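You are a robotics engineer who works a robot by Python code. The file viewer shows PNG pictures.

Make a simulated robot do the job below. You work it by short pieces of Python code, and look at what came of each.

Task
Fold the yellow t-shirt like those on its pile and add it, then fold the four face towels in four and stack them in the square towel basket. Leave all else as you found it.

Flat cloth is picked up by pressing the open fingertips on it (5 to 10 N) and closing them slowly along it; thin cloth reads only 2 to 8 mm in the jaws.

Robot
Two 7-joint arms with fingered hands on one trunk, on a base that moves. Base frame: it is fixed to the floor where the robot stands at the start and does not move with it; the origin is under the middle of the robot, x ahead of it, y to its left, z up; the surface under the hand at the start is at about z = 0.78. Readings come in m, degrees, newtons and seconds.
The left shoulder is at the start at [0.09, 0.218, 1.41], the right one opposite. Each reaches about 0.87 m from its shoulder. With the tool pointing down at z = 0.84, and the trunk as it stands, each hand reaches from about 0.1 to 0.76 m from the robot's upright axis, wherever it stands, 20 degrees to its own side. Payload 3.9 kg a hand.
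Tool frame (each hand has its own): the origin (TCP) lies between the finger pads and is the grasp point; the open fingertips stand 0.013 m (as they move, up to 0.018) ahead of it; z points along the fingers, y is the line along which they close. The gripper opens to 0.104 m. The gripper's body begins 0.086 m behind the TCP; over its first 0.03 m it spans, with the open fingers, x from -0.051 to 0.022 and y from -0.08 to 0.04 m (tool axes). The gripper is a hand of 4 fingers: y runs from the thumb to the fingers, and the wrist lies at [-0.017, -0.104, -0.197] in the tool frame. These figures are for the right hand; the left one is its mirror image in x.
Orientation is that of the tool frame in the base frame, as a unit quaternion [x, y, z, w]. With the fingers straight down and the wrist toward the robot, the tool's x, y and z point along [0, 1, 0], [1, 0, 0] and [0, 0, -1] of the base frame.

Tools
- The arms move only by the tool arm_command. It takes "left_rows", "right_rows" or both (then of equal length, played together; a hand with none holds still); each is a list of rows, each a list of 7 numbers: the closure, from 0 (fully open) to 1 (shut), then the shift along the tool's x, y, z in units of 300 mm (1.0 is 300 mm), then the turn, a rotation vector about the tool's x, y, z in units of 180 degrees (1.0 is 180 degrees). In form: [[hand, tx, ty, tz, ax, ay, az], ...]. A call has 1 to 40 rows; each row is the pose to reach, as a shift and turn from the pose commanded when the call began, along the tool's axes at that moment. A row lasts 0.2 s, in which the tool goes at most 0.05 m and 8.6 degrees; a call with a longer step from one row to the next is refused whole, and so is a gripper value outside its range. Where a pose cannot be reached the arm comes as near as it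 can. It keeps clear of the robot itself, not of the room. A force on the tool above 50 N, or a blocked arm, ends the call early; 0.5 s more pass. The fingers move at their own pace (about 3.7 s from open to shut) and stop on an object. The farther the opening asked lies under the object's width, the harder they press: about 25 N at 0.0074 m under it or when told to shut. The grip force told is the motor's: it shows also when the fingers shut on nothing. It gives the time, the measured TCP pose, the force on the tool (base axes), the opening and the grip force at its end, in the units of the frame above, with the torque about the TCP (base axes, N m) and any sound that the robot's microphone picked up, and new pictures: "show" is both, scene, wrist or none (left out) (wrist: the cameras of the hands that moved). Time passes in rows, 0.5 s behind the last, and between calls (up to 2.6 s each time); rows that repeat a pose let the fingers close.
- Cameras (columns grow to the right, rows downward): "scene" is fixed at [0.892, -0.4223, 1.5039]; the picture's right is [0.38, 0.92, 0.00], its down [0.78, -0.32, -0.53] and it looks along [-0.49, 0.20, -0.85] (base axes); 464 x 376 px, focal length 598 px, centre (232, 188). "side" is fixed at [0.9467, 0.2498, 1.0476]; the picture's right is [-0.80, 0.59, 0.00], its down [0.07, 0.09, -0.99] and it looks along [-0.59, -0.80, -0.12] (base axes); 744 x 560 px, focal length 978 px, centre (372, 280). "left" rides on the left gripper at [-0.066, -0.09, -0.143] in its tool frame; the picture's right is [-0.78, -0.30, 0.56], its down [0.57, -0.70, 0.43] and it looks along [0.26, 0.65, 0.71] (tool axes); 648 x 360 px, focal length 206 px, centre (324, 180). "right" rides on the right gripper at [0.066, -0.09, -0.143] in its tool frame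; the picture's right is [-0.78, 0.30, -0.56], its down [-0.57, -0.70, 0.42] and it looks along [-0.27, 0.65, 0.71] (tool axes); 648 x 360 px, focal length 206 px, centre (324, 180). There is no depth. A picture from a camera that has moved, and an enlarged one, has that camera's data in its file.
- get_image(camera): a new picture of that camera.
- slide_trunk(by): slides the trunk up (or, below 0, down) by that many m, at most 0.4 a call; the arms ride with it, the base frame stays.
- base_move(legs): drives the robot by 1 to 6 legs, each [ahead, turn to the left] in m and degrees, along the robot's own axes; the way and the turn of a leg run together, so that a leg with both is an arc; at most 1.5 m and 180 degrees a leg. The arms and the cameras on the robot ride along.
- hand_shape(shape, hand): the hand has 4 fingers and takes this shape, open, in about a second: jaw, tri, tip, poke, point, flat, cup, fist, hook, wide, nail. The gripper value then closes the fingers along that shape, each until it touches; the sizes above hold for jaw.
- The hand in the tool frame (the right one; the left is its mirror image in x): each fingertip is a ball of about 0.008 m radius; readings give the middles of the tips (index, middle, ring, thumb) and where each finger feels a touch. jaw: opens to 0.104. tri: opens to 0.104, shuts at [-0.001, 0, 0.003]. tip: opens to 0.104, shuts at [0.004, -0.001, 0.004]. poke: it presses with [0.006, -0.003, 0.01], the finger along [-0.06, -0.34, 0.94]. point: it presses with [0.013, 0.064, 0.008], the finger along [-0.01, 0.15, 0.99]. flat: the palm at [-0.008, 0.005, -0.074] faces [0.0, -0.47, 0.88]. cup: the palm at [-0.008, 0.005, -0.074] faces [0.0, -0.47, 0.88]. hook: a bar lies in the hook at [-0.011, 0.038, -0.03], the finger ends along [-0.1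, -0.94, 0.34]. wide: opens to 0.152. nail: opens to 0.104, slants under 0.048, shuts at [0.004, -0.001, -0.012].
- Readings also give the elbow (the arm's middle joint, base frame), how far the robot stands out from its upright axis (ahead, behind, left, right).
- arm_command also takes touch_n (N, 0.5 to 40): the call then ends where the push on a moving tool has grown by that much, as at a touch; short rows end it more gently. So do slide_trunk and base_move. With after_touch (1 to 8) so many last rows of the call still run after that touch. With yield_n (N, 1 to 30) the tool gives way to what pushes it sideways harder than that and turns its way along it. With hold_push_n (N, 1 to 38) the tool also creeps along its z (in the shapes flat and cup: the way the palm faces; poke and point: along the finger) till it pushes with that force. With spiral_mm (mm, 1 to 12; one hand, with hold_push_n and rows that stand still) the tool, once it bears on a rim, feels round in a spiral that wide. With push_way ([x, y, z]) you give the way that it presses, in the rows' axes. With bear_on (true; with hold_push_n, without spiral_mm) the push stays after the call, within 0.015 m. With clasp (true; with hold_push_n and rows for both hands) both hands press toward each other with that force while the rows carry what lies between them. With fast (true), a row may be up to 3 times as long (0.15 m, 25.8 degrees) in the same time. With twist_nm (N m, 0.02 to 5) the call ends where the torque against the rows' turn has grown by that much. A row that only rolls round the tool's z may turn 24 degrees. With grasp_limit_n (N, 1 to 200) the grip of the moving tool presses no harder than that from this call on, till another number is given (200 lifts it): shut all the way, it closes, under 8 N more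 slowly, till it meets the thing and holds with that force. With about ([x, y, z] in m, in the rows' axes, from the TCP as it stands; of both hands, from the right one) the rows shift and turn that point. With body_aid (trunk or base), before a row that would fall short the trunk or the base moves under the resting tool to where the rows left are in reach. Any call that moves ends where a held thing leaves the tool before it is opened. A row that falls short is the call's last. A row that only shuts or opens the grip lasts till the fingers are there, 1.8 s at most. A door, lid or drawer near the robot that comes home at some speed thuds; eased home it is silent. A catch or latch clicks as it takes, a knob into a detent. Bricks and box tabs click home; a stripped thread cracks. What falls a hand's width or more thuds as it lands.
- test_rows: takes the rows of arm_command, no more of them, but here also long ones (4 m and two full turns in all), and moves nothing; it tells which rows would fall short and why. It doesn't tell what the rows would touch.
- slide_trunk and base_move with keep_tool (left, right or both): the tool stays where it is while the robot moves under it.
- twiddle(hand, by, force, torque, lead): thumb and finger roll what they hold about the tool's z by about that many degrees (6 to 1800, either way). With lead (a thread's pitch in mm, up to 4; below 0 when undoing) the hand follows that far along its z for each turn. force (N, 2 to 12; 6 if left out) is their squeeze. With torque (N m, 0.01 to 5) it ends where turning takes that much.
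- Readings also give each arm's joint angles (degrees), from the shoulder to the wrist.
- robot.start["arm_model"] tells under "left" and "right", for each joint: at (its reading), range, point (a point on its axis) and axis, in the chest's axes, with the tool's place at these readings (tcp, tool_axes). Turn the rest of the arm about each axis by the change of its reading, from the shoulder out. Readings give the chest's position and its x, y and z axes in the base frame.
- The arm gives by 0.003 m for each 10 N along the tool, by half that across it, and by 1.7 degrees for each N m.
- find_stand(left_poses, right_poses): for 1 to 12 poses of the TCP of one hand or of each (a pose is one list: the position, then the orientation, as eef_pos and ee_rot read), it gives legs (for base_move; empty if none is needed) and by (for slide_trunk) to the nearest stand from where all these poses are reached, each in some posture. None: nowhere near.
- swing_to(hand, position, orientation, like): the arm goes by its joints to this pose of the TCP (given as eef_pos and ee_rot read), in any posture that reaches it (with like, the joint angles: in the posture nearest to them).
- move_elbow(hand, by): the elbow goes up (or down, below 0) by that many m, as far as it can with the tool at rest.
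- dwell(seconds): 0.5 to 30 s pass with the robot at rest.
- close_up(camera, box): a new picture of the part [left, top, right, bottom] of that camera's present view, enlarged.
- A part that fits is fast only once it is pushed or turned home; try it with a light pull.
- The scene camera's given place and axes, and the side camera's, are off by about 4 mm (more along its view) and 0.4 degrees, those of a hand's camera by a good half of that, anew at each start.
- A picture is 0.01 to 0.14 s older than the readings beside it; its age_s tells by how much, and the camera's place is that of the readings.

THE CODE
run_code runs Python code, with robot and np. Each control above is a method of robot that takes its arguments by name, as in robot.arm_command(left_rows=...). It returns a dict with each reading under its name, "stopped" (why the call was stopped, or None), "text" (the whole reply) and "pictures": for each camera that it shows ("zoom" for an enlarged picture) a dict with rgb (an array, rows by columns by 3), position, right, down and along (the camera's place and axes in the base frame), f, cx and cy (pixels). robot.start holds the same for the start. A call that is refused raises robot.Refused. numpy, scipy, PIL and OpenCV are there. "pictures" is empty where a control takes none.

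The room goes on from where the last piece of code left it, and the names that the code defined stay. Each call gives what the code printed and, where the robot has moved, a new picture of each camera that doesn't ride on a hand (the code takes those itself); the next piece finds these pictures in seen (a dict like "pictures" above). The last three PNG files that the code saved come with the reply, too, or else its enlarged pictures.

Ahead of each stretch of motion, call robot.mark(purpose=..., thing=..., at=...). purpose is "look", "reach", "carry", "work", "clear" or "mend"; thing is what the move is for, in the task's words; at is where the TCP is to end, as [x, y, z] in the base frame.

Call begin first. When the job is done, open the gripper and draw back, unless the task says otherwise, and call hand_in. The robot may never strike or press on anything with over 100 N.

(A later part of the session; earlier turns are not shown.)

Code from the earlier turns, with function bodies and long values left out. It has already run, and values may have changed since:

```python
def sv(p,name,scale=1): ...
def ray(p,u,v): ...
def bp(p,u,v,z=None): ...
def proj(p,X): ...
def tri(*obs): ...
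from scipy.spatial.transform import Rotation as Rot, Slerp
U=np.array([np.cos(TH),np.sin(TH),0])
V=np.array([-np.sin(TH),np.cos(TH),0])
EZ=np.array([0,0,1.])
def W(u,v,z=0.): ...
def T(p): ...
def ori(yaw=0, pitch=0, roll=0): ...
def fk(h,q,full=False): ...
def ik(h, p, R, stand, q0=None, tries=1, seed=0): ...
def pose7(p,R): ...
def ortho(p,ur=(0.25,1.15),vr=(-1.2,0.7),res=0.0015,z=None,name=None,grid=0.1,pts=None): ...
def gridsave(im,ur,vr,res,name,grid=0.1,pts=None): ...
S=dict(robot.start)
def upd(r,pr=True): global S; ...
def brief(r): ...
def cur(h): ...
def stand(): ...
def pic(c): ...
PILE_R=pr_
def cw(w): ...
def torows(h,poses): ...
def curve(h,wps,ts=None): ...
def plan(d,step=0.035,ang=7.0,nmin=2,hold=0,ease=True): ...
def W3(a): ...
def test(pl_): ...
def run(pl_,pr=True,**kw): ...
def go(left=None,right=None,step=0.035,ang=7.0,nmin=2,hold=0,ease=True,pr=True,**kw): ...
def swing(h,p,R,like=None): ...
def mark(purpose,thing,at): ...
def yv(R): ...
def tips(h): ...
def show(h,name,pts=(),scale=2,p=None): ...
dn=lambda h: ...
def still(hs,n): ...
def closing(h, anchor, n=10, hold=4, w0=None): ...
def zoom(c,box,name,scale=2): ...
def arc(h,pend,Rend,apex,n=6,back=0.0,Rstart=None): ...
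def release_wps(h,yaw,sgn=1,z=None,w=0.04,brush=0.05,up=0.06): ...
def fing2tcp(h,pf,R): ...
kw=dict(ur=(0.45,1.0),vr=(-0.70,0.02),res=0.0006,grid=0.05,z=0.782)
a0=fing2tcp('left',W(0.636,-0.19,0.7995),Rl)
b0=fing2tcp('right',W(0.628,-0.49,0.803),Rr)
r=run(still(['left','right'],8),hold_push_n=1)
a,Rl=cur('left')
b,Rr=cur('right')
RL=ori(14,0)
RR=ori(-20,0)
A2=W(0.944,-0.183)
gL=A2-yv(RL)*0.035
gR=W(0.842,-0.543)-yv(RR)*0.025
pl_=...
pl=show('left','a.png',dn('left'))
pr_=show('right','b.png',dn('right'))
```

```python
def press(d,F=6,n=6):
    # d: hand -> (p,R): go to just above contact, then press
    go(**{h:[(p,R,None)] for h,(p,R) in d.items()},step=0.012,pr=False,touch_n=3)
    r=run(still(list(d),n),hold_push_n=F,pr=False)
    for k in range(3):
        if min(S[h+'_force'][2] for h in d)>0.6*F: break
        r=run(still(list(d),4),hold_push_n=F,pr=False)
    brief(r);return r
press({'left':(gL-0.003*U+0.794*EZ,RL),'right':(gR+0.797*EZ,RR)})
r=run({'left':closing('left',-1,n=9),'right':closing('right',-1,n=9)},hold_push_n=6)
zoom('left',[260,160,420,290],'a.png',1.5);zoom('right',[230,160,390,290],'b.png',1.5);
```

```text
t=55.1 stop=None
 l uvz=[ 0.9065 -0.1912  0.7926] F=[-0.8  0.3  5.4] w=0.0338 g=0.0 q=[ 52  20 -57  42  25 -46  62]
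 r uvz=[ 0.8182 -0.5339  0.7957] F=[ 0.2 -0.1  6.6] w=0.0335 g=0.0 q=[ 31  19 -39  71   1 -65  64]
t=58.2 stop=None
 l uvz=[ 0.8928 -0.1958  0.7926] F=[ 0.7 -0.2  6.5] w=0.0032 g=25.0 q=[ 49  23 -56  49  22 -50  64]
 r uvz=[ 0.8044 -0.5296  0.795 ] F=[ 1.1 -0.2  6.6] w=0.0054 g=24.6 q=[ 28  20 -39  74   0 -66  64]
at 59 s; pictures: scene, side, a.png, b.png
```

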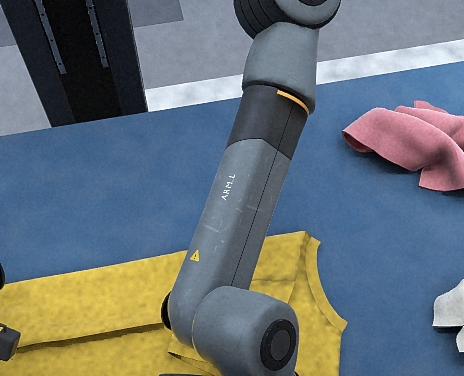

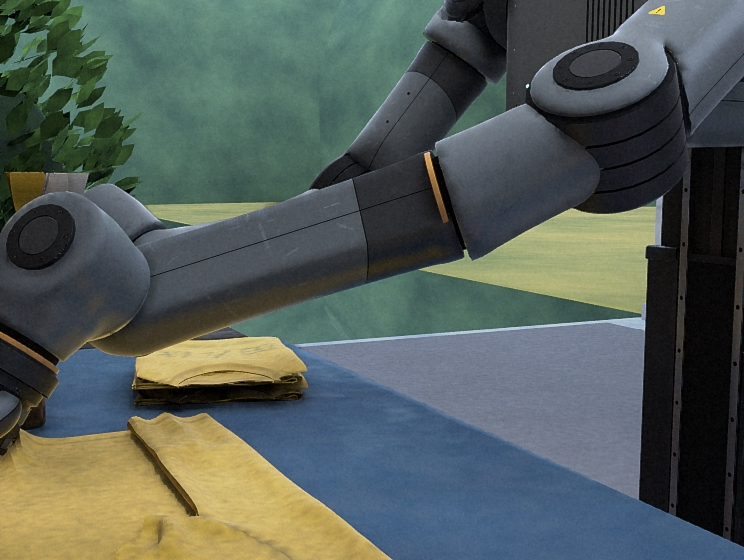

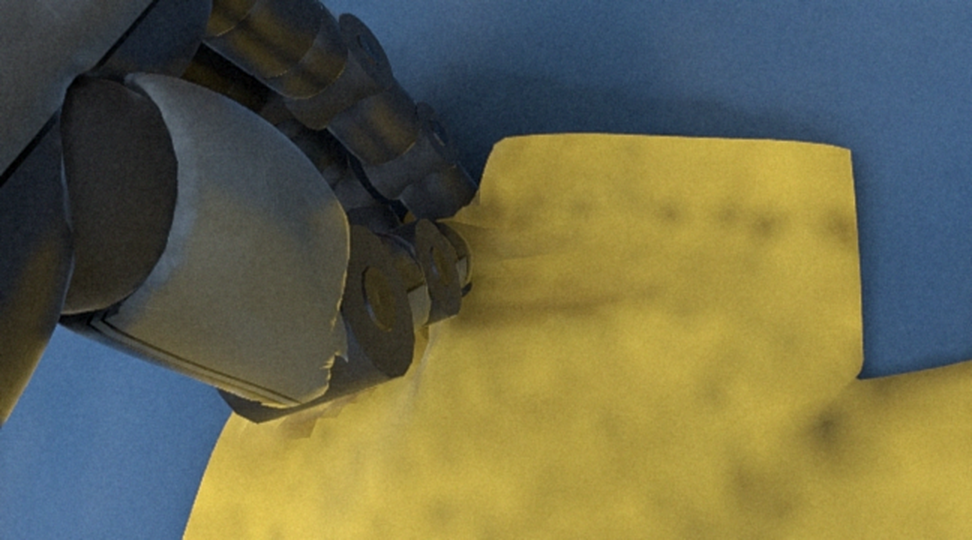

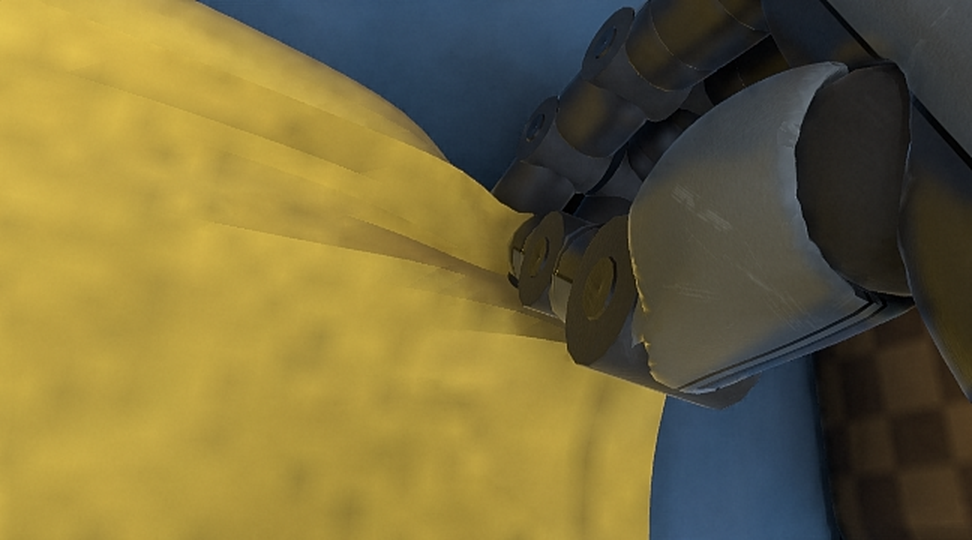

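```python
eL_=W(0.657,-0.193,0.815);eR_=W(0.745,-0.529,0.812)
pl_=plan({'left':arc('left',eL_,ori(-10,25),0.10),'right':arc('right',eR_,ori(15,25),0.03)},step=0.025,ang=5)
print(len(pl_['left']),test(pl_)[:100])
mark('work','yellow t-shirt',eL_);run(pl_)
pl=pic('left');pr_=pic('right');sv(pl,'a.png',2);sv(pr_,'b.png',2)
```

```text
15 every row is in reach
left fingertips at the last pose, as now bent (base frame): [[0.621, -0.316, 0
t=64.7 stop=None
 l uvz=[ 0.6559 -0.1938  0.8123] F=[ 0.1  0.  -0.2] w=0.0025 g=25.1 q=[ -2  52 -48 109 -38 -35  88]
 r uvz=[ 0.7451 -0.5291  0.8084] F=[-0.4  0.4  0.2] w=0.0018 g=25.5 q=[  6  36 -39  95 -14 -25  54]
  off left [-0.0011 -0.0008 -0.0027] 0.8
  off right [ 0.0001 -0.0001 -0.0036] 0.7
at 65 s; pictures: scene, side, a.png, b.png
```

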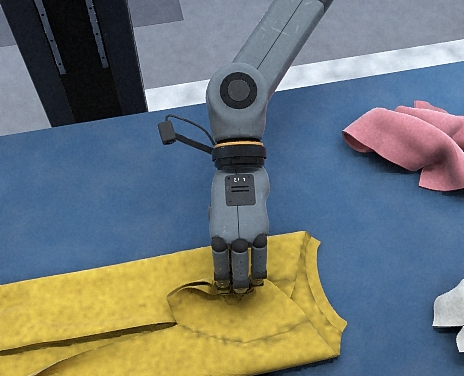

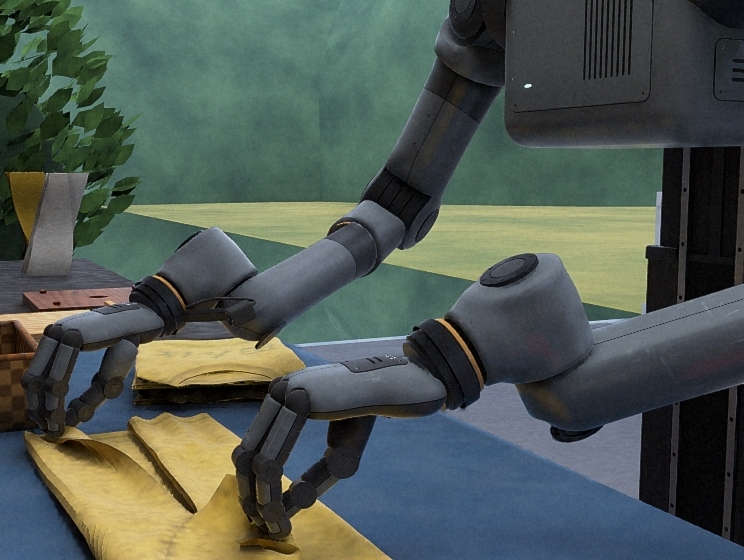

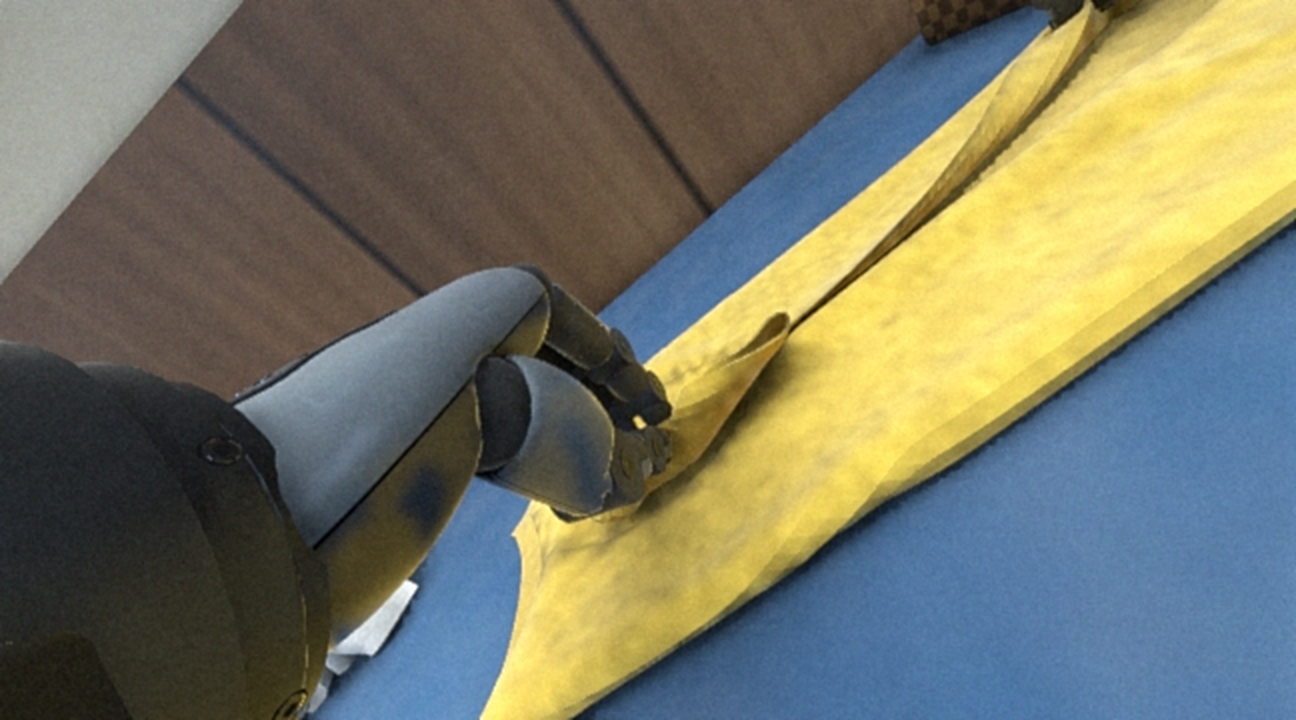

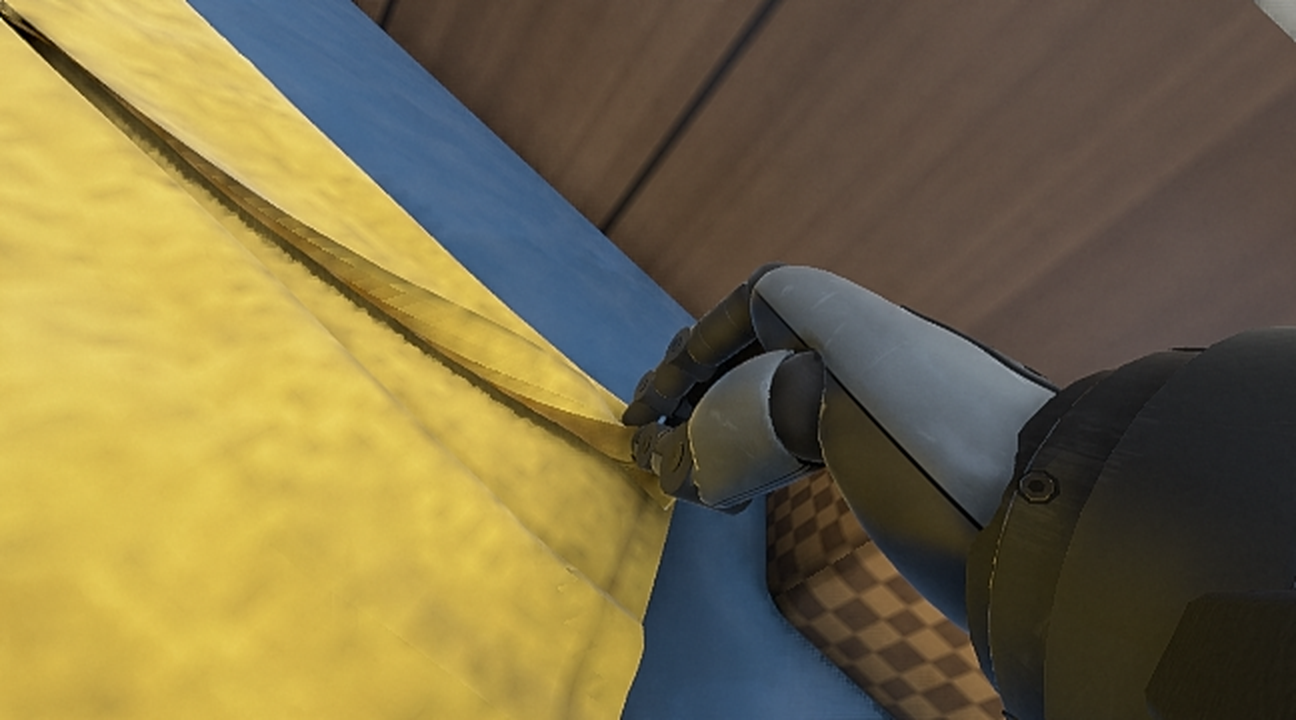

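```python
sc=seen['scene'];sd=seen['side']
for uv in [(339,357),(260,375),(304,232),(0,284),(346,321),(320,241)]: print(uv,np.round(T(bp(sc,*uv,0.785)),3))
for uv in [(25,440),(28,465),(60,520),(95,558),(205,417)]: print('side',uv,np.round(T(bp(sd,*uv,0.785)),3))
for uv in [(190,0),(400,200),(600,385)]: print('r',uv,np.round(T(bp(pr_,uv[0]/2,uv[1]/2,0.79)),3))
zoom('side',[0,380,240,560],'a.png',1.5);zoom('scene',[140,250,350,375],'b.png',2);
```

```text
(339, 357) [ 0.772 -0.089  0.785]
(260, 375) [ 0.772 -0.187  0.785]
(304, 232) [ 0.598 -0.082  0.785]
(0, 284) [ 0.586 -0.487  0.785]
(346, 321) [ 0.73  -0.066  0.785]
(320, 241) [ 0.616 -0.065  0.785]
side (25, 440) [ 0.78  -0.556  0.785]
side (28, 465) [ 0.788 -0.472  0.785]
side (60, 520) [ 0.784 -0.321  0.785]
side (95, 558) [ 0.775 -0.237  0.785]
side (205, 417) [ 0.6   -0.562  0.785]
r (190, 0) [ 0.802 -0.181  0.79 ]
r (400, 200) [ 0.794 -0.347  0.79 ]
r (600, 385) [ 0.79  -0.497  0.79 ]
at 67 s; pictures: a.png, b.png
```

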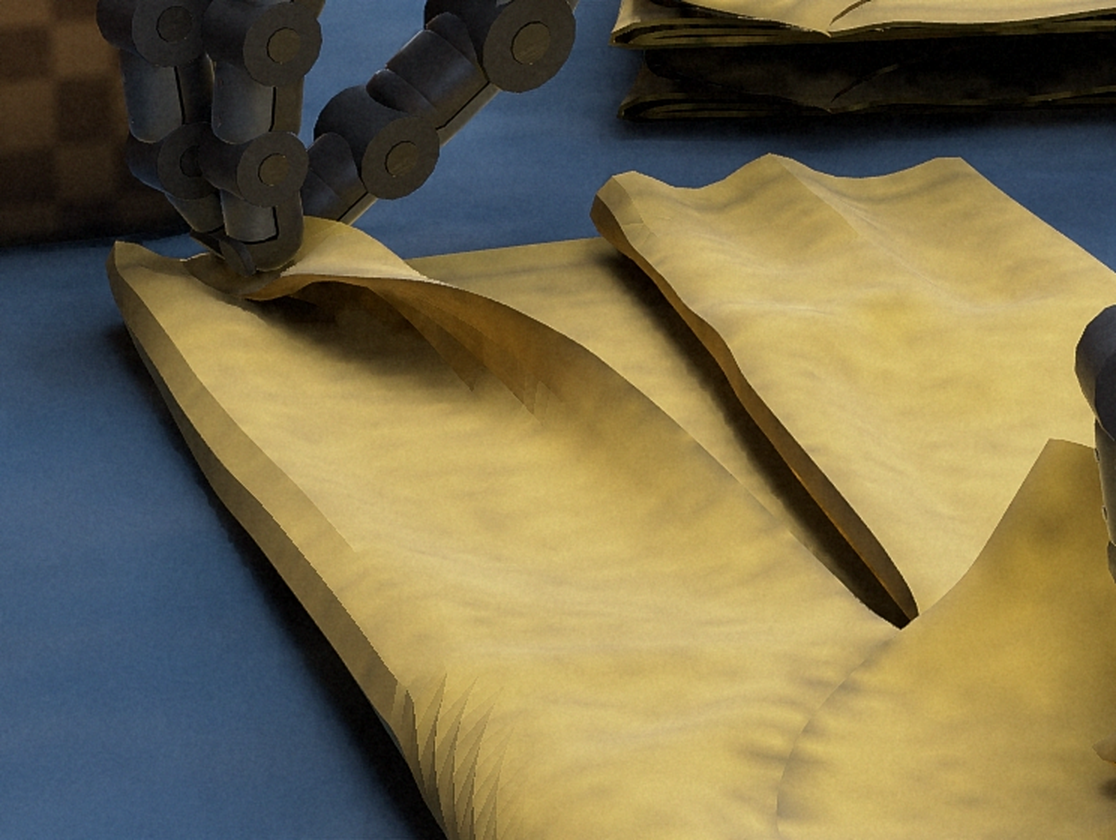

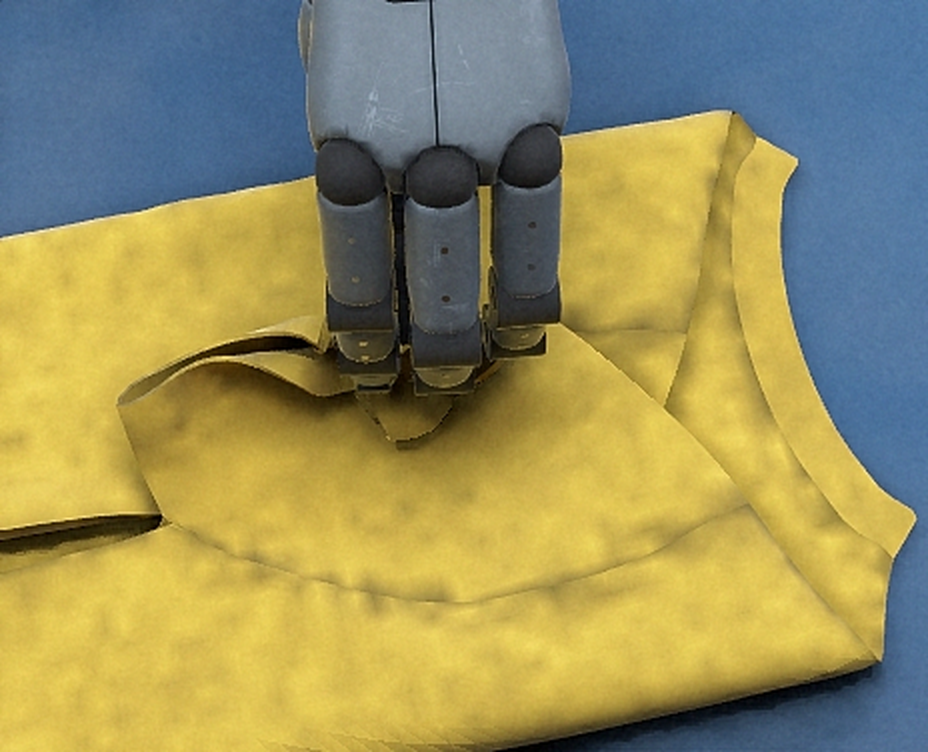

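```python
def tcp_for(h,pf,R,w,which='f'):
    sx=1 if h=='left' else -1
    t=np.array([0.0,w/2+0.008,0.003]) if which=='f' else np.array([0,-w/2-0.008,0.003])
    return pf-R.apply(t)
Rl=ori(-10,-10);Rr=ori(12,-10);w=0.03
wl=[(tcp_for('left',W(0.655,-0.194,0.807),ori(-10,5),w),ori(-10,5),cw(w)),(tcp_for('left',W(0.63,-0.19,0.804),Rl,w),Rl,None),(tcp_for('left',W(0.59,-0.185,0.805),Rl,w),Rl,None),(W(0.54,-0.18,0.88),ori(-10,0),None)]
wr=[(tcp_for('right',W(0.748,-0.529,0.805),ori(15,5),w),ori(15,5),cw(w)),(tcp_for('right',W(0.725,-0.535,0.801),Rr,w),Rr,None),(tcp_for('right',W(0.69,-0.543,0.801),Rr,w),Rr,None),(W(0.64,-0.53,0.88),ori(10,0),None)]
mark('clear','yellow t-shirt',wl[-1][0])
go(left=wl[:1],right=wr[:1],nmin=6,ease=False,pr=False)
go(left=wl[1:],right=wr[1:],step=0.018,ang=5)
pl=pic('left');pr_=pic('right')
kw=dict(ur=(0.45,0.9),vr=(-0.70,0.02),res=0.0006,grid=0.05,z=0.786)
ortho(pl,name='a.png',**kw);ortho(pr_,name='b.png',**kw);
```

```text
t=71.2 stop=None
 l uvz=[ 0.54   -0.1802  0.8806] F=[-0.3  0.2 -0.1] w=0.0292 g=0.2 q=[  4  80 -54 144   5 -57  76]
 r uvz=[ 0.6397 -0.5306  0.8796] F=[ 0.1  0.1 -0.2] w=0.0292 g=0.0 q=[ 15  58 -48 127  18 -65  57]
at 71 s; pictures: scene, side, a.png, b.png
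```

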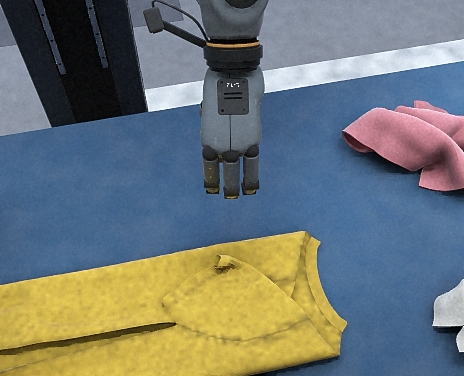

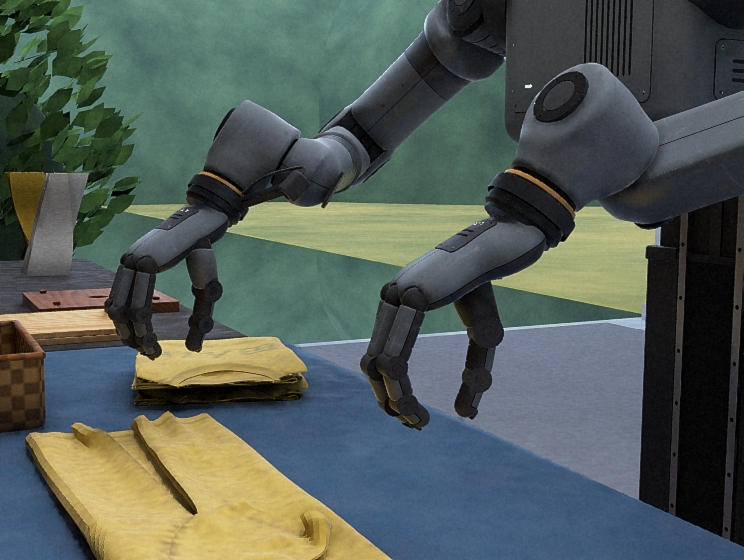

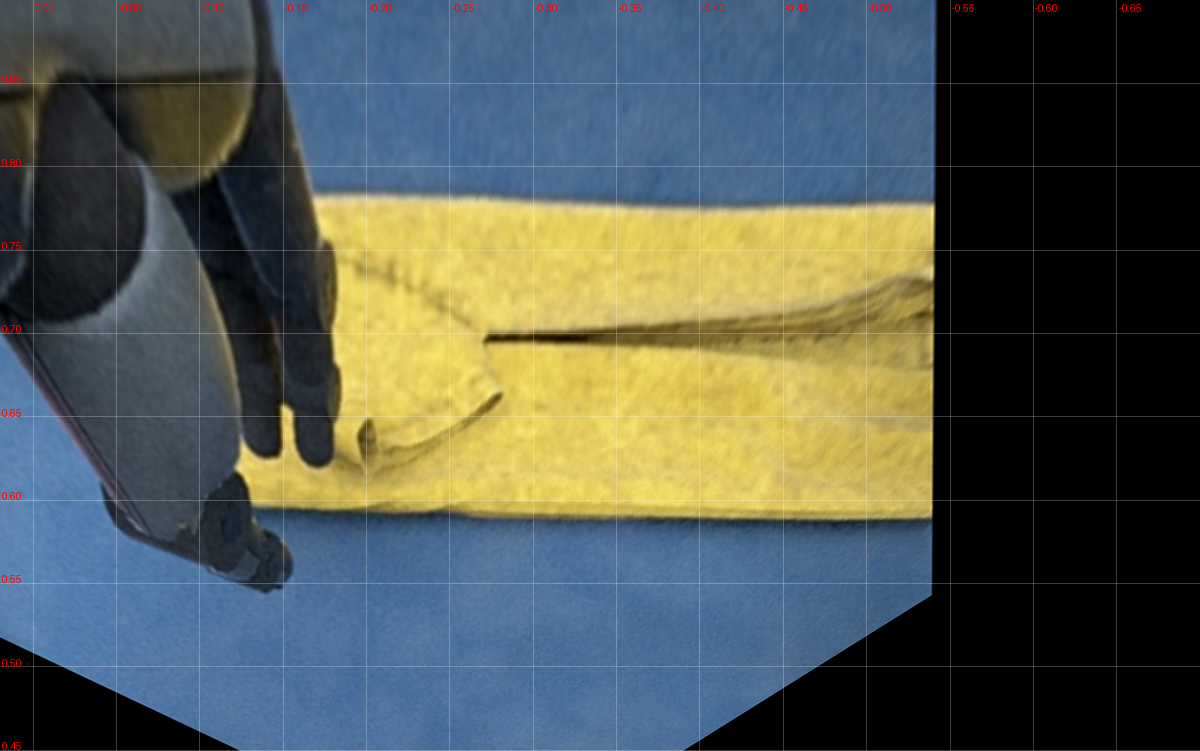

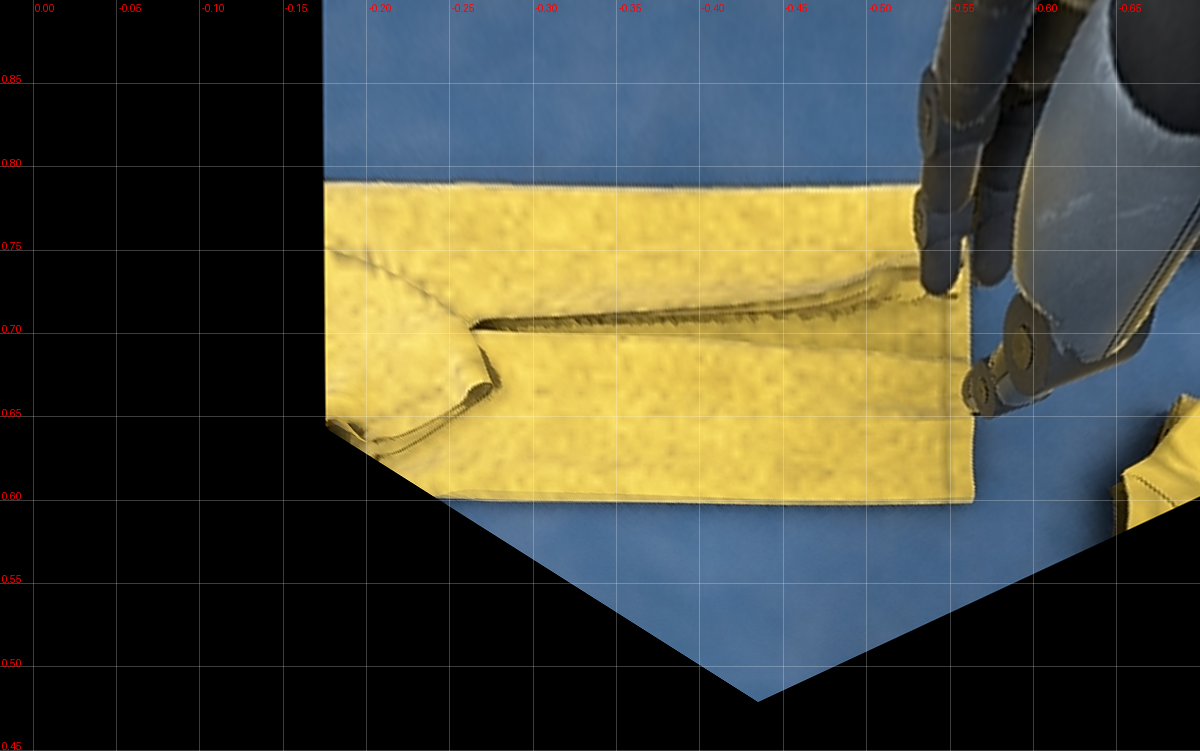

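```python
def stand_uv(u,v,hd,cz): p=W(u,v);return (p[0],p[1],hd-10,cz)
def chk(s,items):
    q={h:S[h+'_joint angles'] for h in ['left','right']}
    Rb=Rot.from_euler('z',s[2],degrees=True)
    for h,u,v,z,yaw,pit in items:
        e,qq=ik(h,W(u,v,z),ori(yaw,pit),s,q0=q[h],tries=1);q[h]=qq
        pts=fk(h,qq,True)[2];w=lambda p:np.round(T(Rb.apply(p)+[s[0],s[1],s[3]]),2)
        print(h[0],u,v,z,yaw,pit,'err',round(e,2),np.round(qq).astype(int),'elb',w(pts[3]),'wr',w(pts[5]))
s=stand_uv(0.23,-0.365,0,1.27)
chk(s,[('left',.617,-.12,.8,-40,0),('left',.617,-.12,.8,-80,0),('left',.617,-.13,.96,-80,0),('left',.617,-.40,.82,-80,-25),('left',.617,-.48,.82,-80,5),('left',.61,-.42,.8,-30,10),('left',.61,-.42,.8,10,10),('left',.55,-.38,1.08,-30,0),('left',.55,-.3,1.08,-80,0),
('right',.755,-.12,.8,40,0),('right',.755,-.12,.8,80,0),('right',.755,-.13,.96,80,0),('right',.755,-.40,.82,80,15),('right',.755,-.48,.82,80,-8),('right',.765,-.42,.8,130,10),('right',.765,-.42,.8,170,10),('right',.67,-.44,1.08,130,0),('right',.55,-.46,1.08,80,0)])
print();s=stand_uv(0.23,-0.365,-45,1.32)
chk(s,[('left',.55,-.55,1.08,-60,0),('left',.55,-.55,1.08,-125,0),('left',.60,-.82,1.06,-160,0),('left',.60,-.82,1.06,-182,0),('left',.62,-.69,.84,-182,10),('right',.45,-.66,1.08,35,0),('right',.445,-.79,1.06,-22,0),('right',.47,-.66,.84,-22,10)])
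ortho(PILE_R,ur=(0.38,0.72),vr=(-0.95,-0.55),res=0.0005,z=0.812,name='a.png',grid=0.05);
ortho(seen['scene'],ur=(0.55,0.82),vr=(-0.35,0.0),res=0.0004,z=0.786,name='b.png',grid=0.05);
```

```text
l 0.617 -0.12 0.8 -40 0 err 0.0 [  6  81 -62 121  14 -17  42] elb [0.33 0.14 1.2 ] wr [ 0.55 -0.04  1.  ]
l 0.617 -0.12 0.8 -80 0 err 0.0 [  75   77 -137  109   18   16   29] elb [0.47 0.1  1.29] wr [ 0.62 -0.01  1.  ]
l 0.617 -0.13 0.96 -80 0 err 0.0 [  77  101 -114  119  -41   34   90] elb [0.37 0.13 1.35] wr [ 0.62 -0.02  1.16]
l 0.617 -0.4 0.82 -80 -25 err 0.0 [ 102   16 -133   88  -61   20  169] elb [ 0.61 -0.19  1.32] wr [ 0.63 -0.39  1.04]
l 0.617 -0.48 0.82 -80 5 err 0.0 [  88   23 -125   89  -73   -4  165] elb [ 0.61 -0.13  1.27] wr [ 0.61 -0.36  1.01]
l 0.61 -0.42 0.8 -30 10 err 0.0 [  72   28 -128  111  -11  -62  126] elb [ 0.59 -0.08  1.19] wr [ 0.5  -0.34  0.98]
l 0.61 -0.42 0.8 10 10 err 0.0 [  51   19 -109  104    2  -96  128] elb [ 0.53 -0.1   1.09] wr [ 0.47 -0.43  0.98]
l 0.55 -0.38 1.08 -30 0 err 0.16 [ -14  -20  -63  141  -36 -109   -4] elb [ 0.25 -0.27  1.01] wr [ 0.47 -0.31  1.28]
l 0.55 -0.3 1.08 -80 0 err 9.57 [ -13  -20  -37  141    2 -112  -51] elb [ 0.27 -0.26  1.01] wr [ 0.55 -0.25  1.21]
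r 0.755 -0.12 0.8 40 0 err 0.0 [ 60  -4 -91  55  30 -40  59] elb [ 0.54 -0.5   1.12] wr [ 0.69 -0.2   1.  ]
r 0.755 -0.12 0.8 80 0 err 0.0 [ 72  -7 -94  43  99 -29 -24] elb [ 0.56 -0.47  1.16] wr [ 0.75 -0.23  1.  ]
r 0.755 -0.13 0.96 80 0 err 0.0 [ 84  13 -87  76  86 -38   0] elb [ 0.61 -0.54  1.25] wr [ 0.75 -0.24  1.16]
r 0.755 -0.4 0.82 80 15 err 0.0 [ 46  49 -72  92 108 -29 -57] elb [ 0.51 -0.76  1.15] wr [ 0.75 -0.55  0.98]
r 0.755 -0.48 0.82 80 -8 err 0.0 [ 53  53 -78  97  85 -43 -32] elb [ 0.52 -0.77  1.18] wr [ 0.76 -0.56  1.03]
r 0.765 -0.42 0.8 130 10 err 0.0 [  60   20  -68   42  117  -82 -110] elb [ 0.57 -0.61  1.14] wr [ 0.87 -0.51  0.98]
r 0.765 -0.42 0.8 170 10 err 2.77 [  64    2  -60   21   91 -104 -142] elb [ 0.57 -0.52  1.15] wr [ 0.87 -0.44  0.99]
r 0.67 -0.44 1.08 130 0 err 0.0 [ 96  67 -88 112 141 -67 -78] elb [ 0.53 -0.77  1.37] wr [ 0.75 -0.51  1.28]
r 0.55 -0.46 1.08 80 0 err 4.39 [ 149   70 -144  141  161  -22  -54] elb [ 0.43 -0.74  1.51] wr [ 0.6  -0.56  1.27]

l 0.55 -0.55 1.08 -60 0 err 2.55 [-19 -20 -43 141 -34 -98  -7] elb [ 0.31 -0.3   1.06] wr [ 0.51 -0.48  1.27]
l 0.55 -0.55 1.08 -125 0 err 2.43 [   6   14  -13  141   54 -112  -28] elb [ 0.53 -0.25  1.04] wr [ 0.64 -0.5   1.27]
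l 0.6 -0.82 1.06 -160 0 err 0.0 [ 59  10 -30  67  76 -96 -64] elb [ 0.62 -0.46  1.2 ] wr [ 0.7  -0.8   1.26]
l 0.6 -0.82 1.06 -182 0 err 0.0 [  74    9  -43   47   93 -100  -88] elb [ 0.62 -0.5   1.26] wr [ 0.7  -0.84  1.26]
l 0.62 -0.69 0.84 -182 10 err 0.0 [  50   17  -51   50   96  -90 -108] elb [ 0.63 -0.41  1.16] wr [ 0.76 -0.71  1.02]
r 0.45 -0.66 1.08 35 0 err 0.99 [   7    9  -21  141   45 -112  -26] elb [ 0.14 -0.64  1.04] wr [ 0.38 -0.74  1.27]
r 0.445 -0.79 1.06 -22 0 err 0.0 [  1  17 -19 139  15 -96   9] elb [ 0.09 -0.65  1.04] wr [ 0.34 -0.77  1.26]
r 0.47 -0.66 0.84 -22 10 err 0.0 [-24  18 -45 114 -23 -41  27] elb [ 0.   -0.54  1.05] wr [ 0.34 -0.62  1.02]
at 71 s; pictures: a.png, b.png
```

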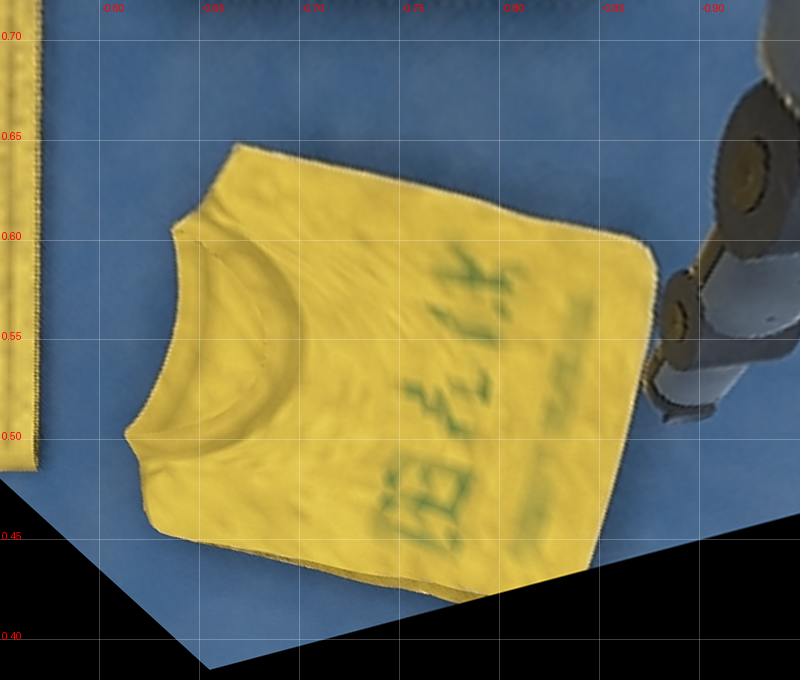

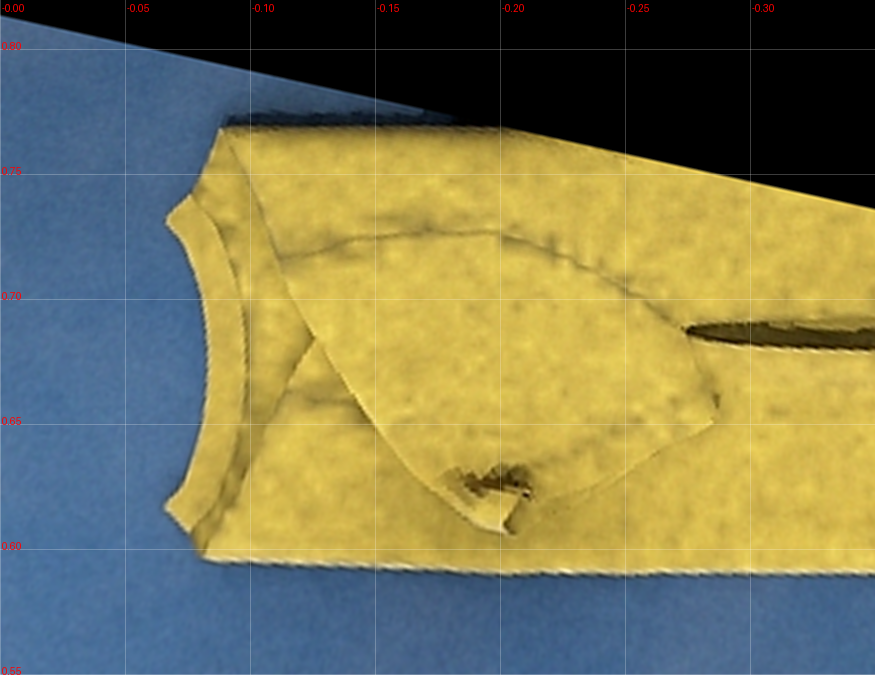

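```python
RL=ori(-70,0);RR=ori(70,0)
gL=W(0.607,-0.090)+yv(RL)*0.026; gR=W(0.766,-0.097)-yv(RR)*0.026
mark('reach','yellow t-shirt',gL+0.8*EZ)
upd(robot.base_move(legs=[[0.07,0]]),False);upd(robot.slide_trunk(by=0.03),False)
pl_=plan({'left':[(gL+0.90*EZ,ori(-55,0),cw(0.036)),(gL+0.825*EZ,RL,None)],'right':[(gR+0.90*EZ-0.05*V,ori(58,0),cw(0.036)),(gR+0.828*EZ,RR,None)]});t=test(pl_);print(t[:300])
if t.startswith('every'):
    run(pl_)
    dn=lambda h,z=0.786:[np.r_[t[:2],z] for t in tips(h)]
    pl=show('left','a.png',dn('left'));pr_=show('right','b.png',dn('right'))
```

```text
every row is in reach
left fingertips at the last pose, as now bent (base frame): [[0.582, -0.243, 0.821], [0.602, -0.24, 0.821], [0.621, -0.237, 0.825], [0.583, -0.196, 0.822]]
right fingertips at the last pose, as now bent (base frame): [[0.728, -0.227, 0.825], [0.746, -0.237, 0.825], [0.763, -0.2
t=76.9 stop=None
 l uvz=[ 0.6152 -0.1146  0.8249] F=[0.2 0.  0. ] w=0.0349 g=0.2 q=[ 33  88 -75 123  95 -21 -44]
 r uvz=[ 0.7567 -0.1215  0.8287] F=[ 0.4 -0.4  0.3] w=0.0342 g=0.0 q=[ 61  -5 -76  52  62 -38  -3]
at 77 s; pictures: scene, side, a.png, b.png
```

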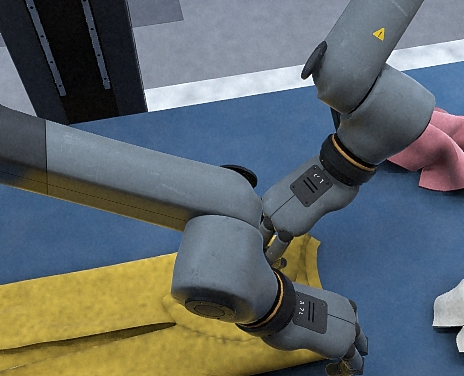

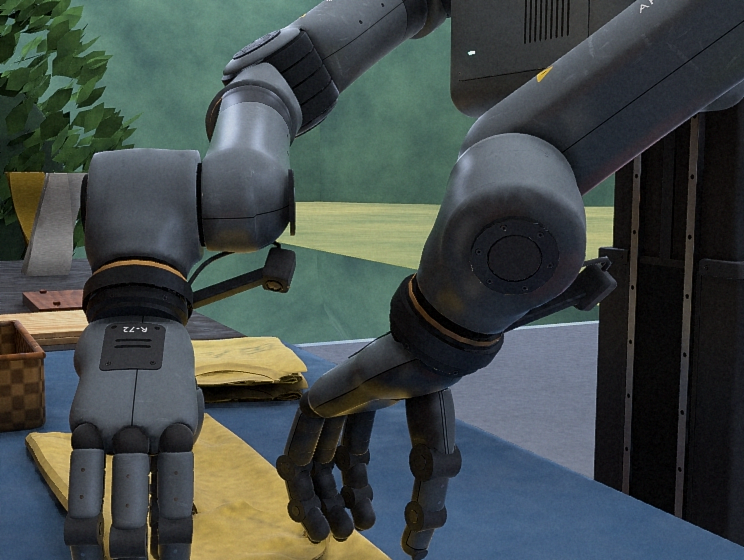

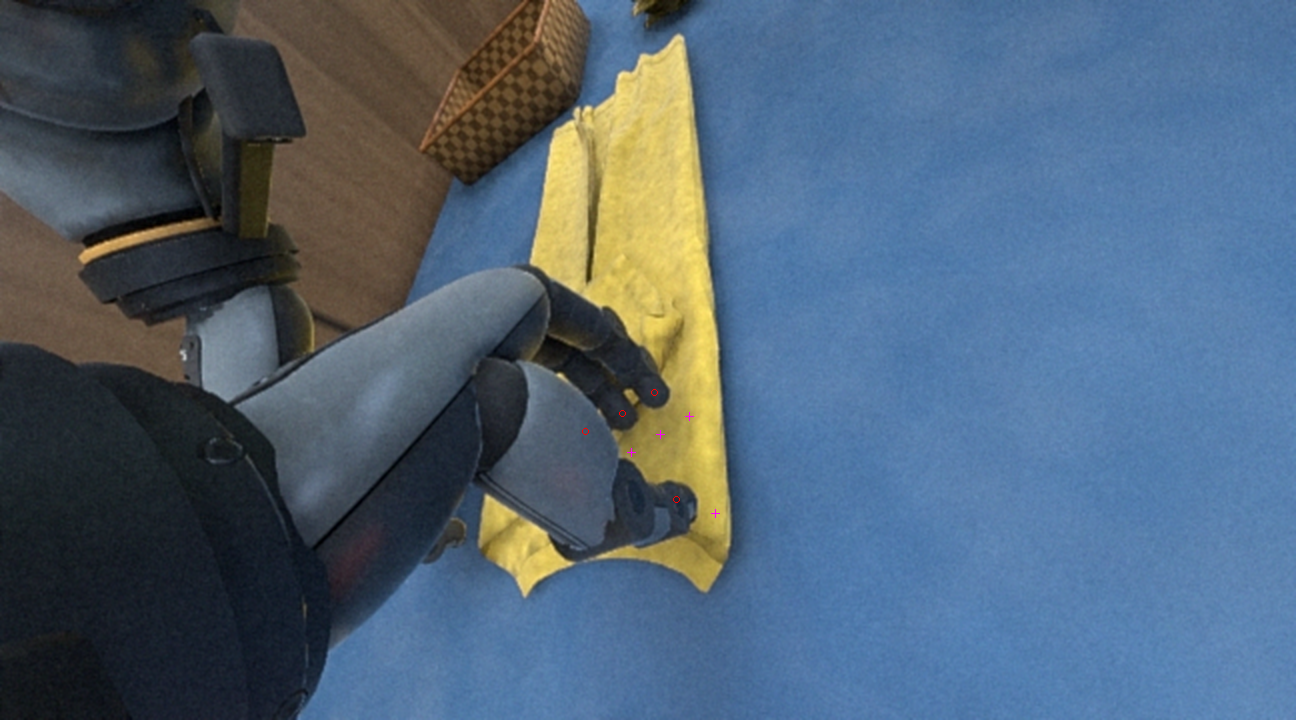

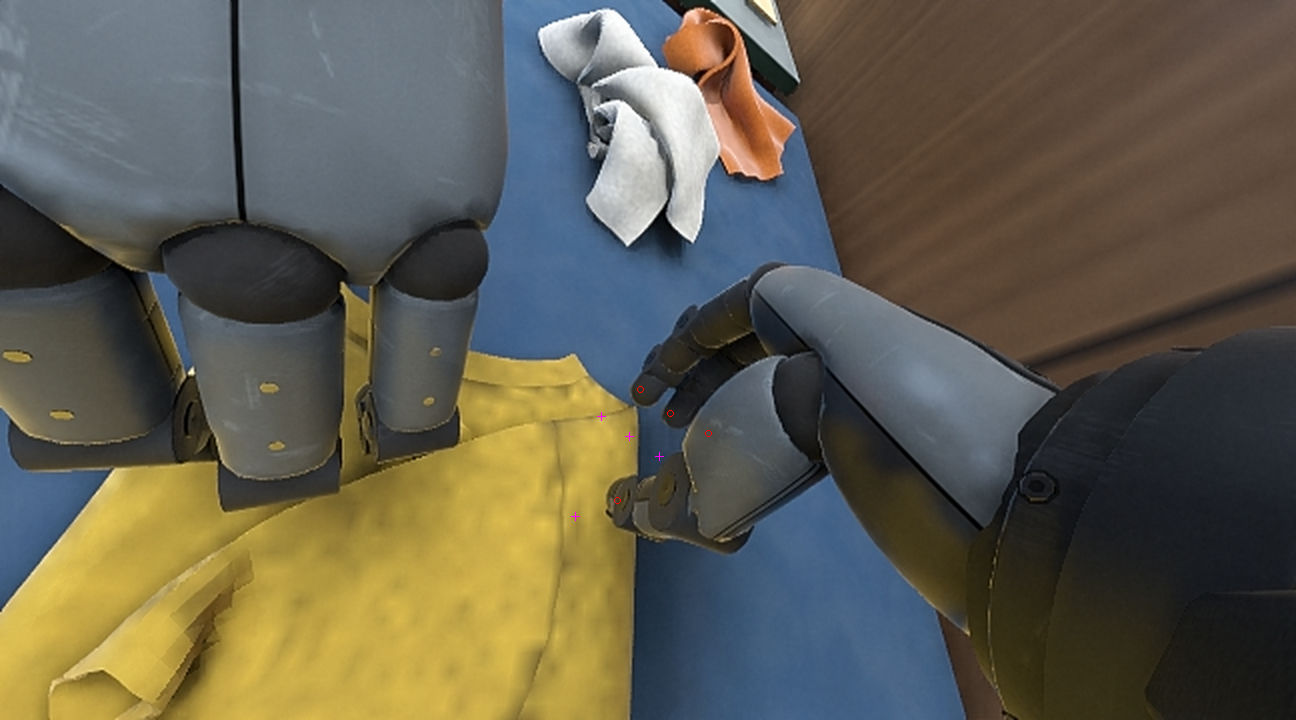

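```python
print(T(bp(pl,728/2,562/2,0.786)),T(bp(pr_,636/2,407/2,0.786)))
press({'left':(gL+0.011*V+0.797*EZ,RL),'right':(gR+0.003*V+0.800*EZ,RR)},F=7)
r=run({'left':closing('left',1,n=9),'right':closing('right',-1,n=9)},hold_push_n=7)
zoom('left',[240,160,420,310],'a.png',1.5);zoom('right',[200,140,390,290],'b.png',1.5);
```

```text
[ 0.60242102 -0.0698817   0.786     ] [ 0.77906932 -0.08202514  0.786     ]
t=80.3 stop=None
 l uvz=[ 0.6169 -0.1034  0.7948] F=[0.4 0.7 6.4] w=0.0353 g=0.0 q=[ 31  84 -74 117  99 -21 -51]
 r uvz=[ 0.7571 -0.118   0.7972] F=[ 0.3 -0.1  6.9] w=0.0346 g=0.0 q=[ 64 -10 -84  40  74 -32  -8]
t=83.4 stop=None
 l uvz=[ 0.622  -0.1177  0.7941] F=[-0.1  1.8  7.9] w=0.0058 g=24.5 q=[ 32  83 -76 117  93 -20 -45]
 r uvz=[ 0.7519 -0.1312  0.7962] F=[1.  1.7 7.9] w=0.0065 g=25.2 q=[ 62  -4 -85  49  68 -31  -2]
at 83 s; pictures: scene, side, a.png, b.png
```

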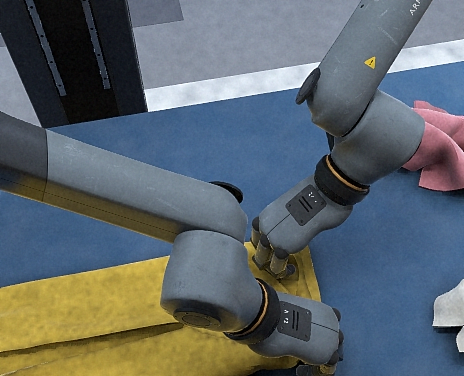

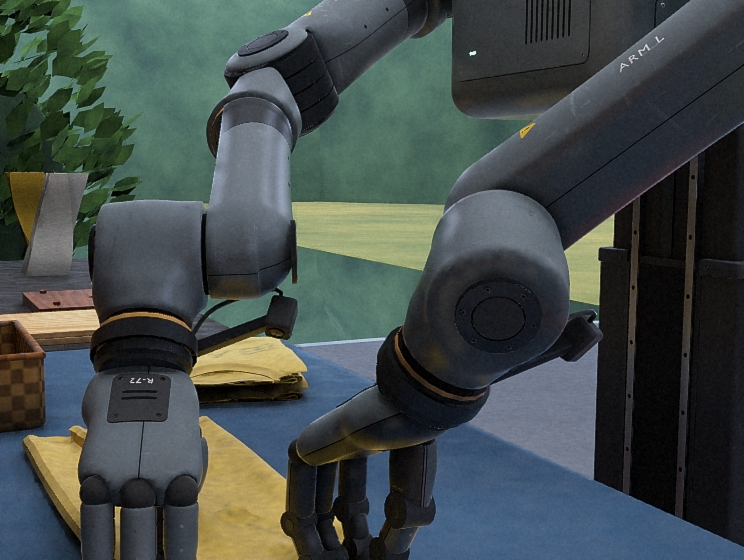

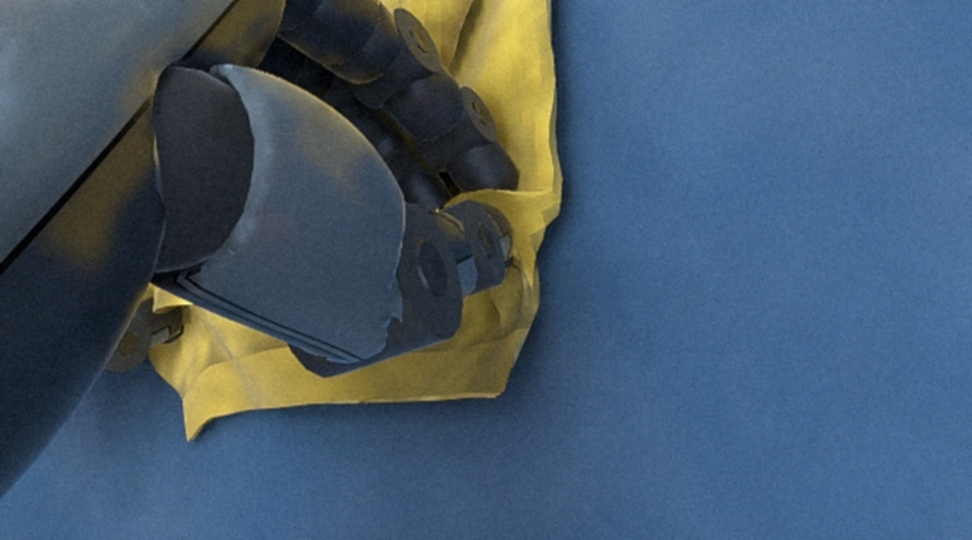

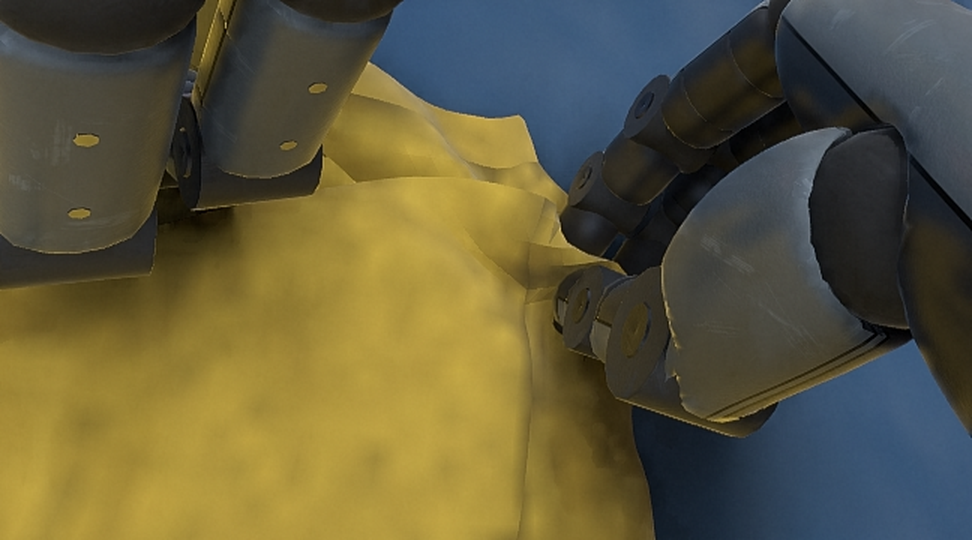

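```python
a,_=cur('left');b,_=cur('right')
mark('work','yellow t-shirt',W(0.62,-0.41,0.82))
pl_=plan({'left':[(a+0.07*EZ,ori(-73,0),None),(a+0.165*EZ-0.02*V-0.003*U,ori(-78,-5),None)],'right':[(b+0.07*EZ,ori(73,0),None),(b+0.165*EZ-0.02*V+0.003*U,ori(78,3),None)]},step=0.025)
t=test(pl_);print(t[:200])
if t.startswith('every'): run(pl_)
pl=pic('left');sv(pl,'a.png',2);ortho(pl,name='b.png',**kw);
```

```text
every row is in reach
left fingertips at the last pose, as now bent (base frame): [[0.579, -0.254, 0.951], [0.598, -0.253, 0.953], [0.616, -0.248, 0.956], [0.585, -0.24, 0.957]]
right fingertips at th
t=85.5 stop=None
 l uvz=[ 0.6191 -0.1378  0.9564] F=[ 0.1  0.1 -0.4] w=0.0040 g=24.9 q=[ 43  99 -64 137 103 -39 -39]
 r uvz=[ 0.7549 -0.1521  0.957 ] F=[-0.2  0.1 -0.4] w=0.0050 g=24.8 q=[ 73  16 -77  80  74 -43   0]
  off right [-0.     -0.0009 -0.0042] 0.7
at 85 s; pictures: scene, side, a.png, b.png
```

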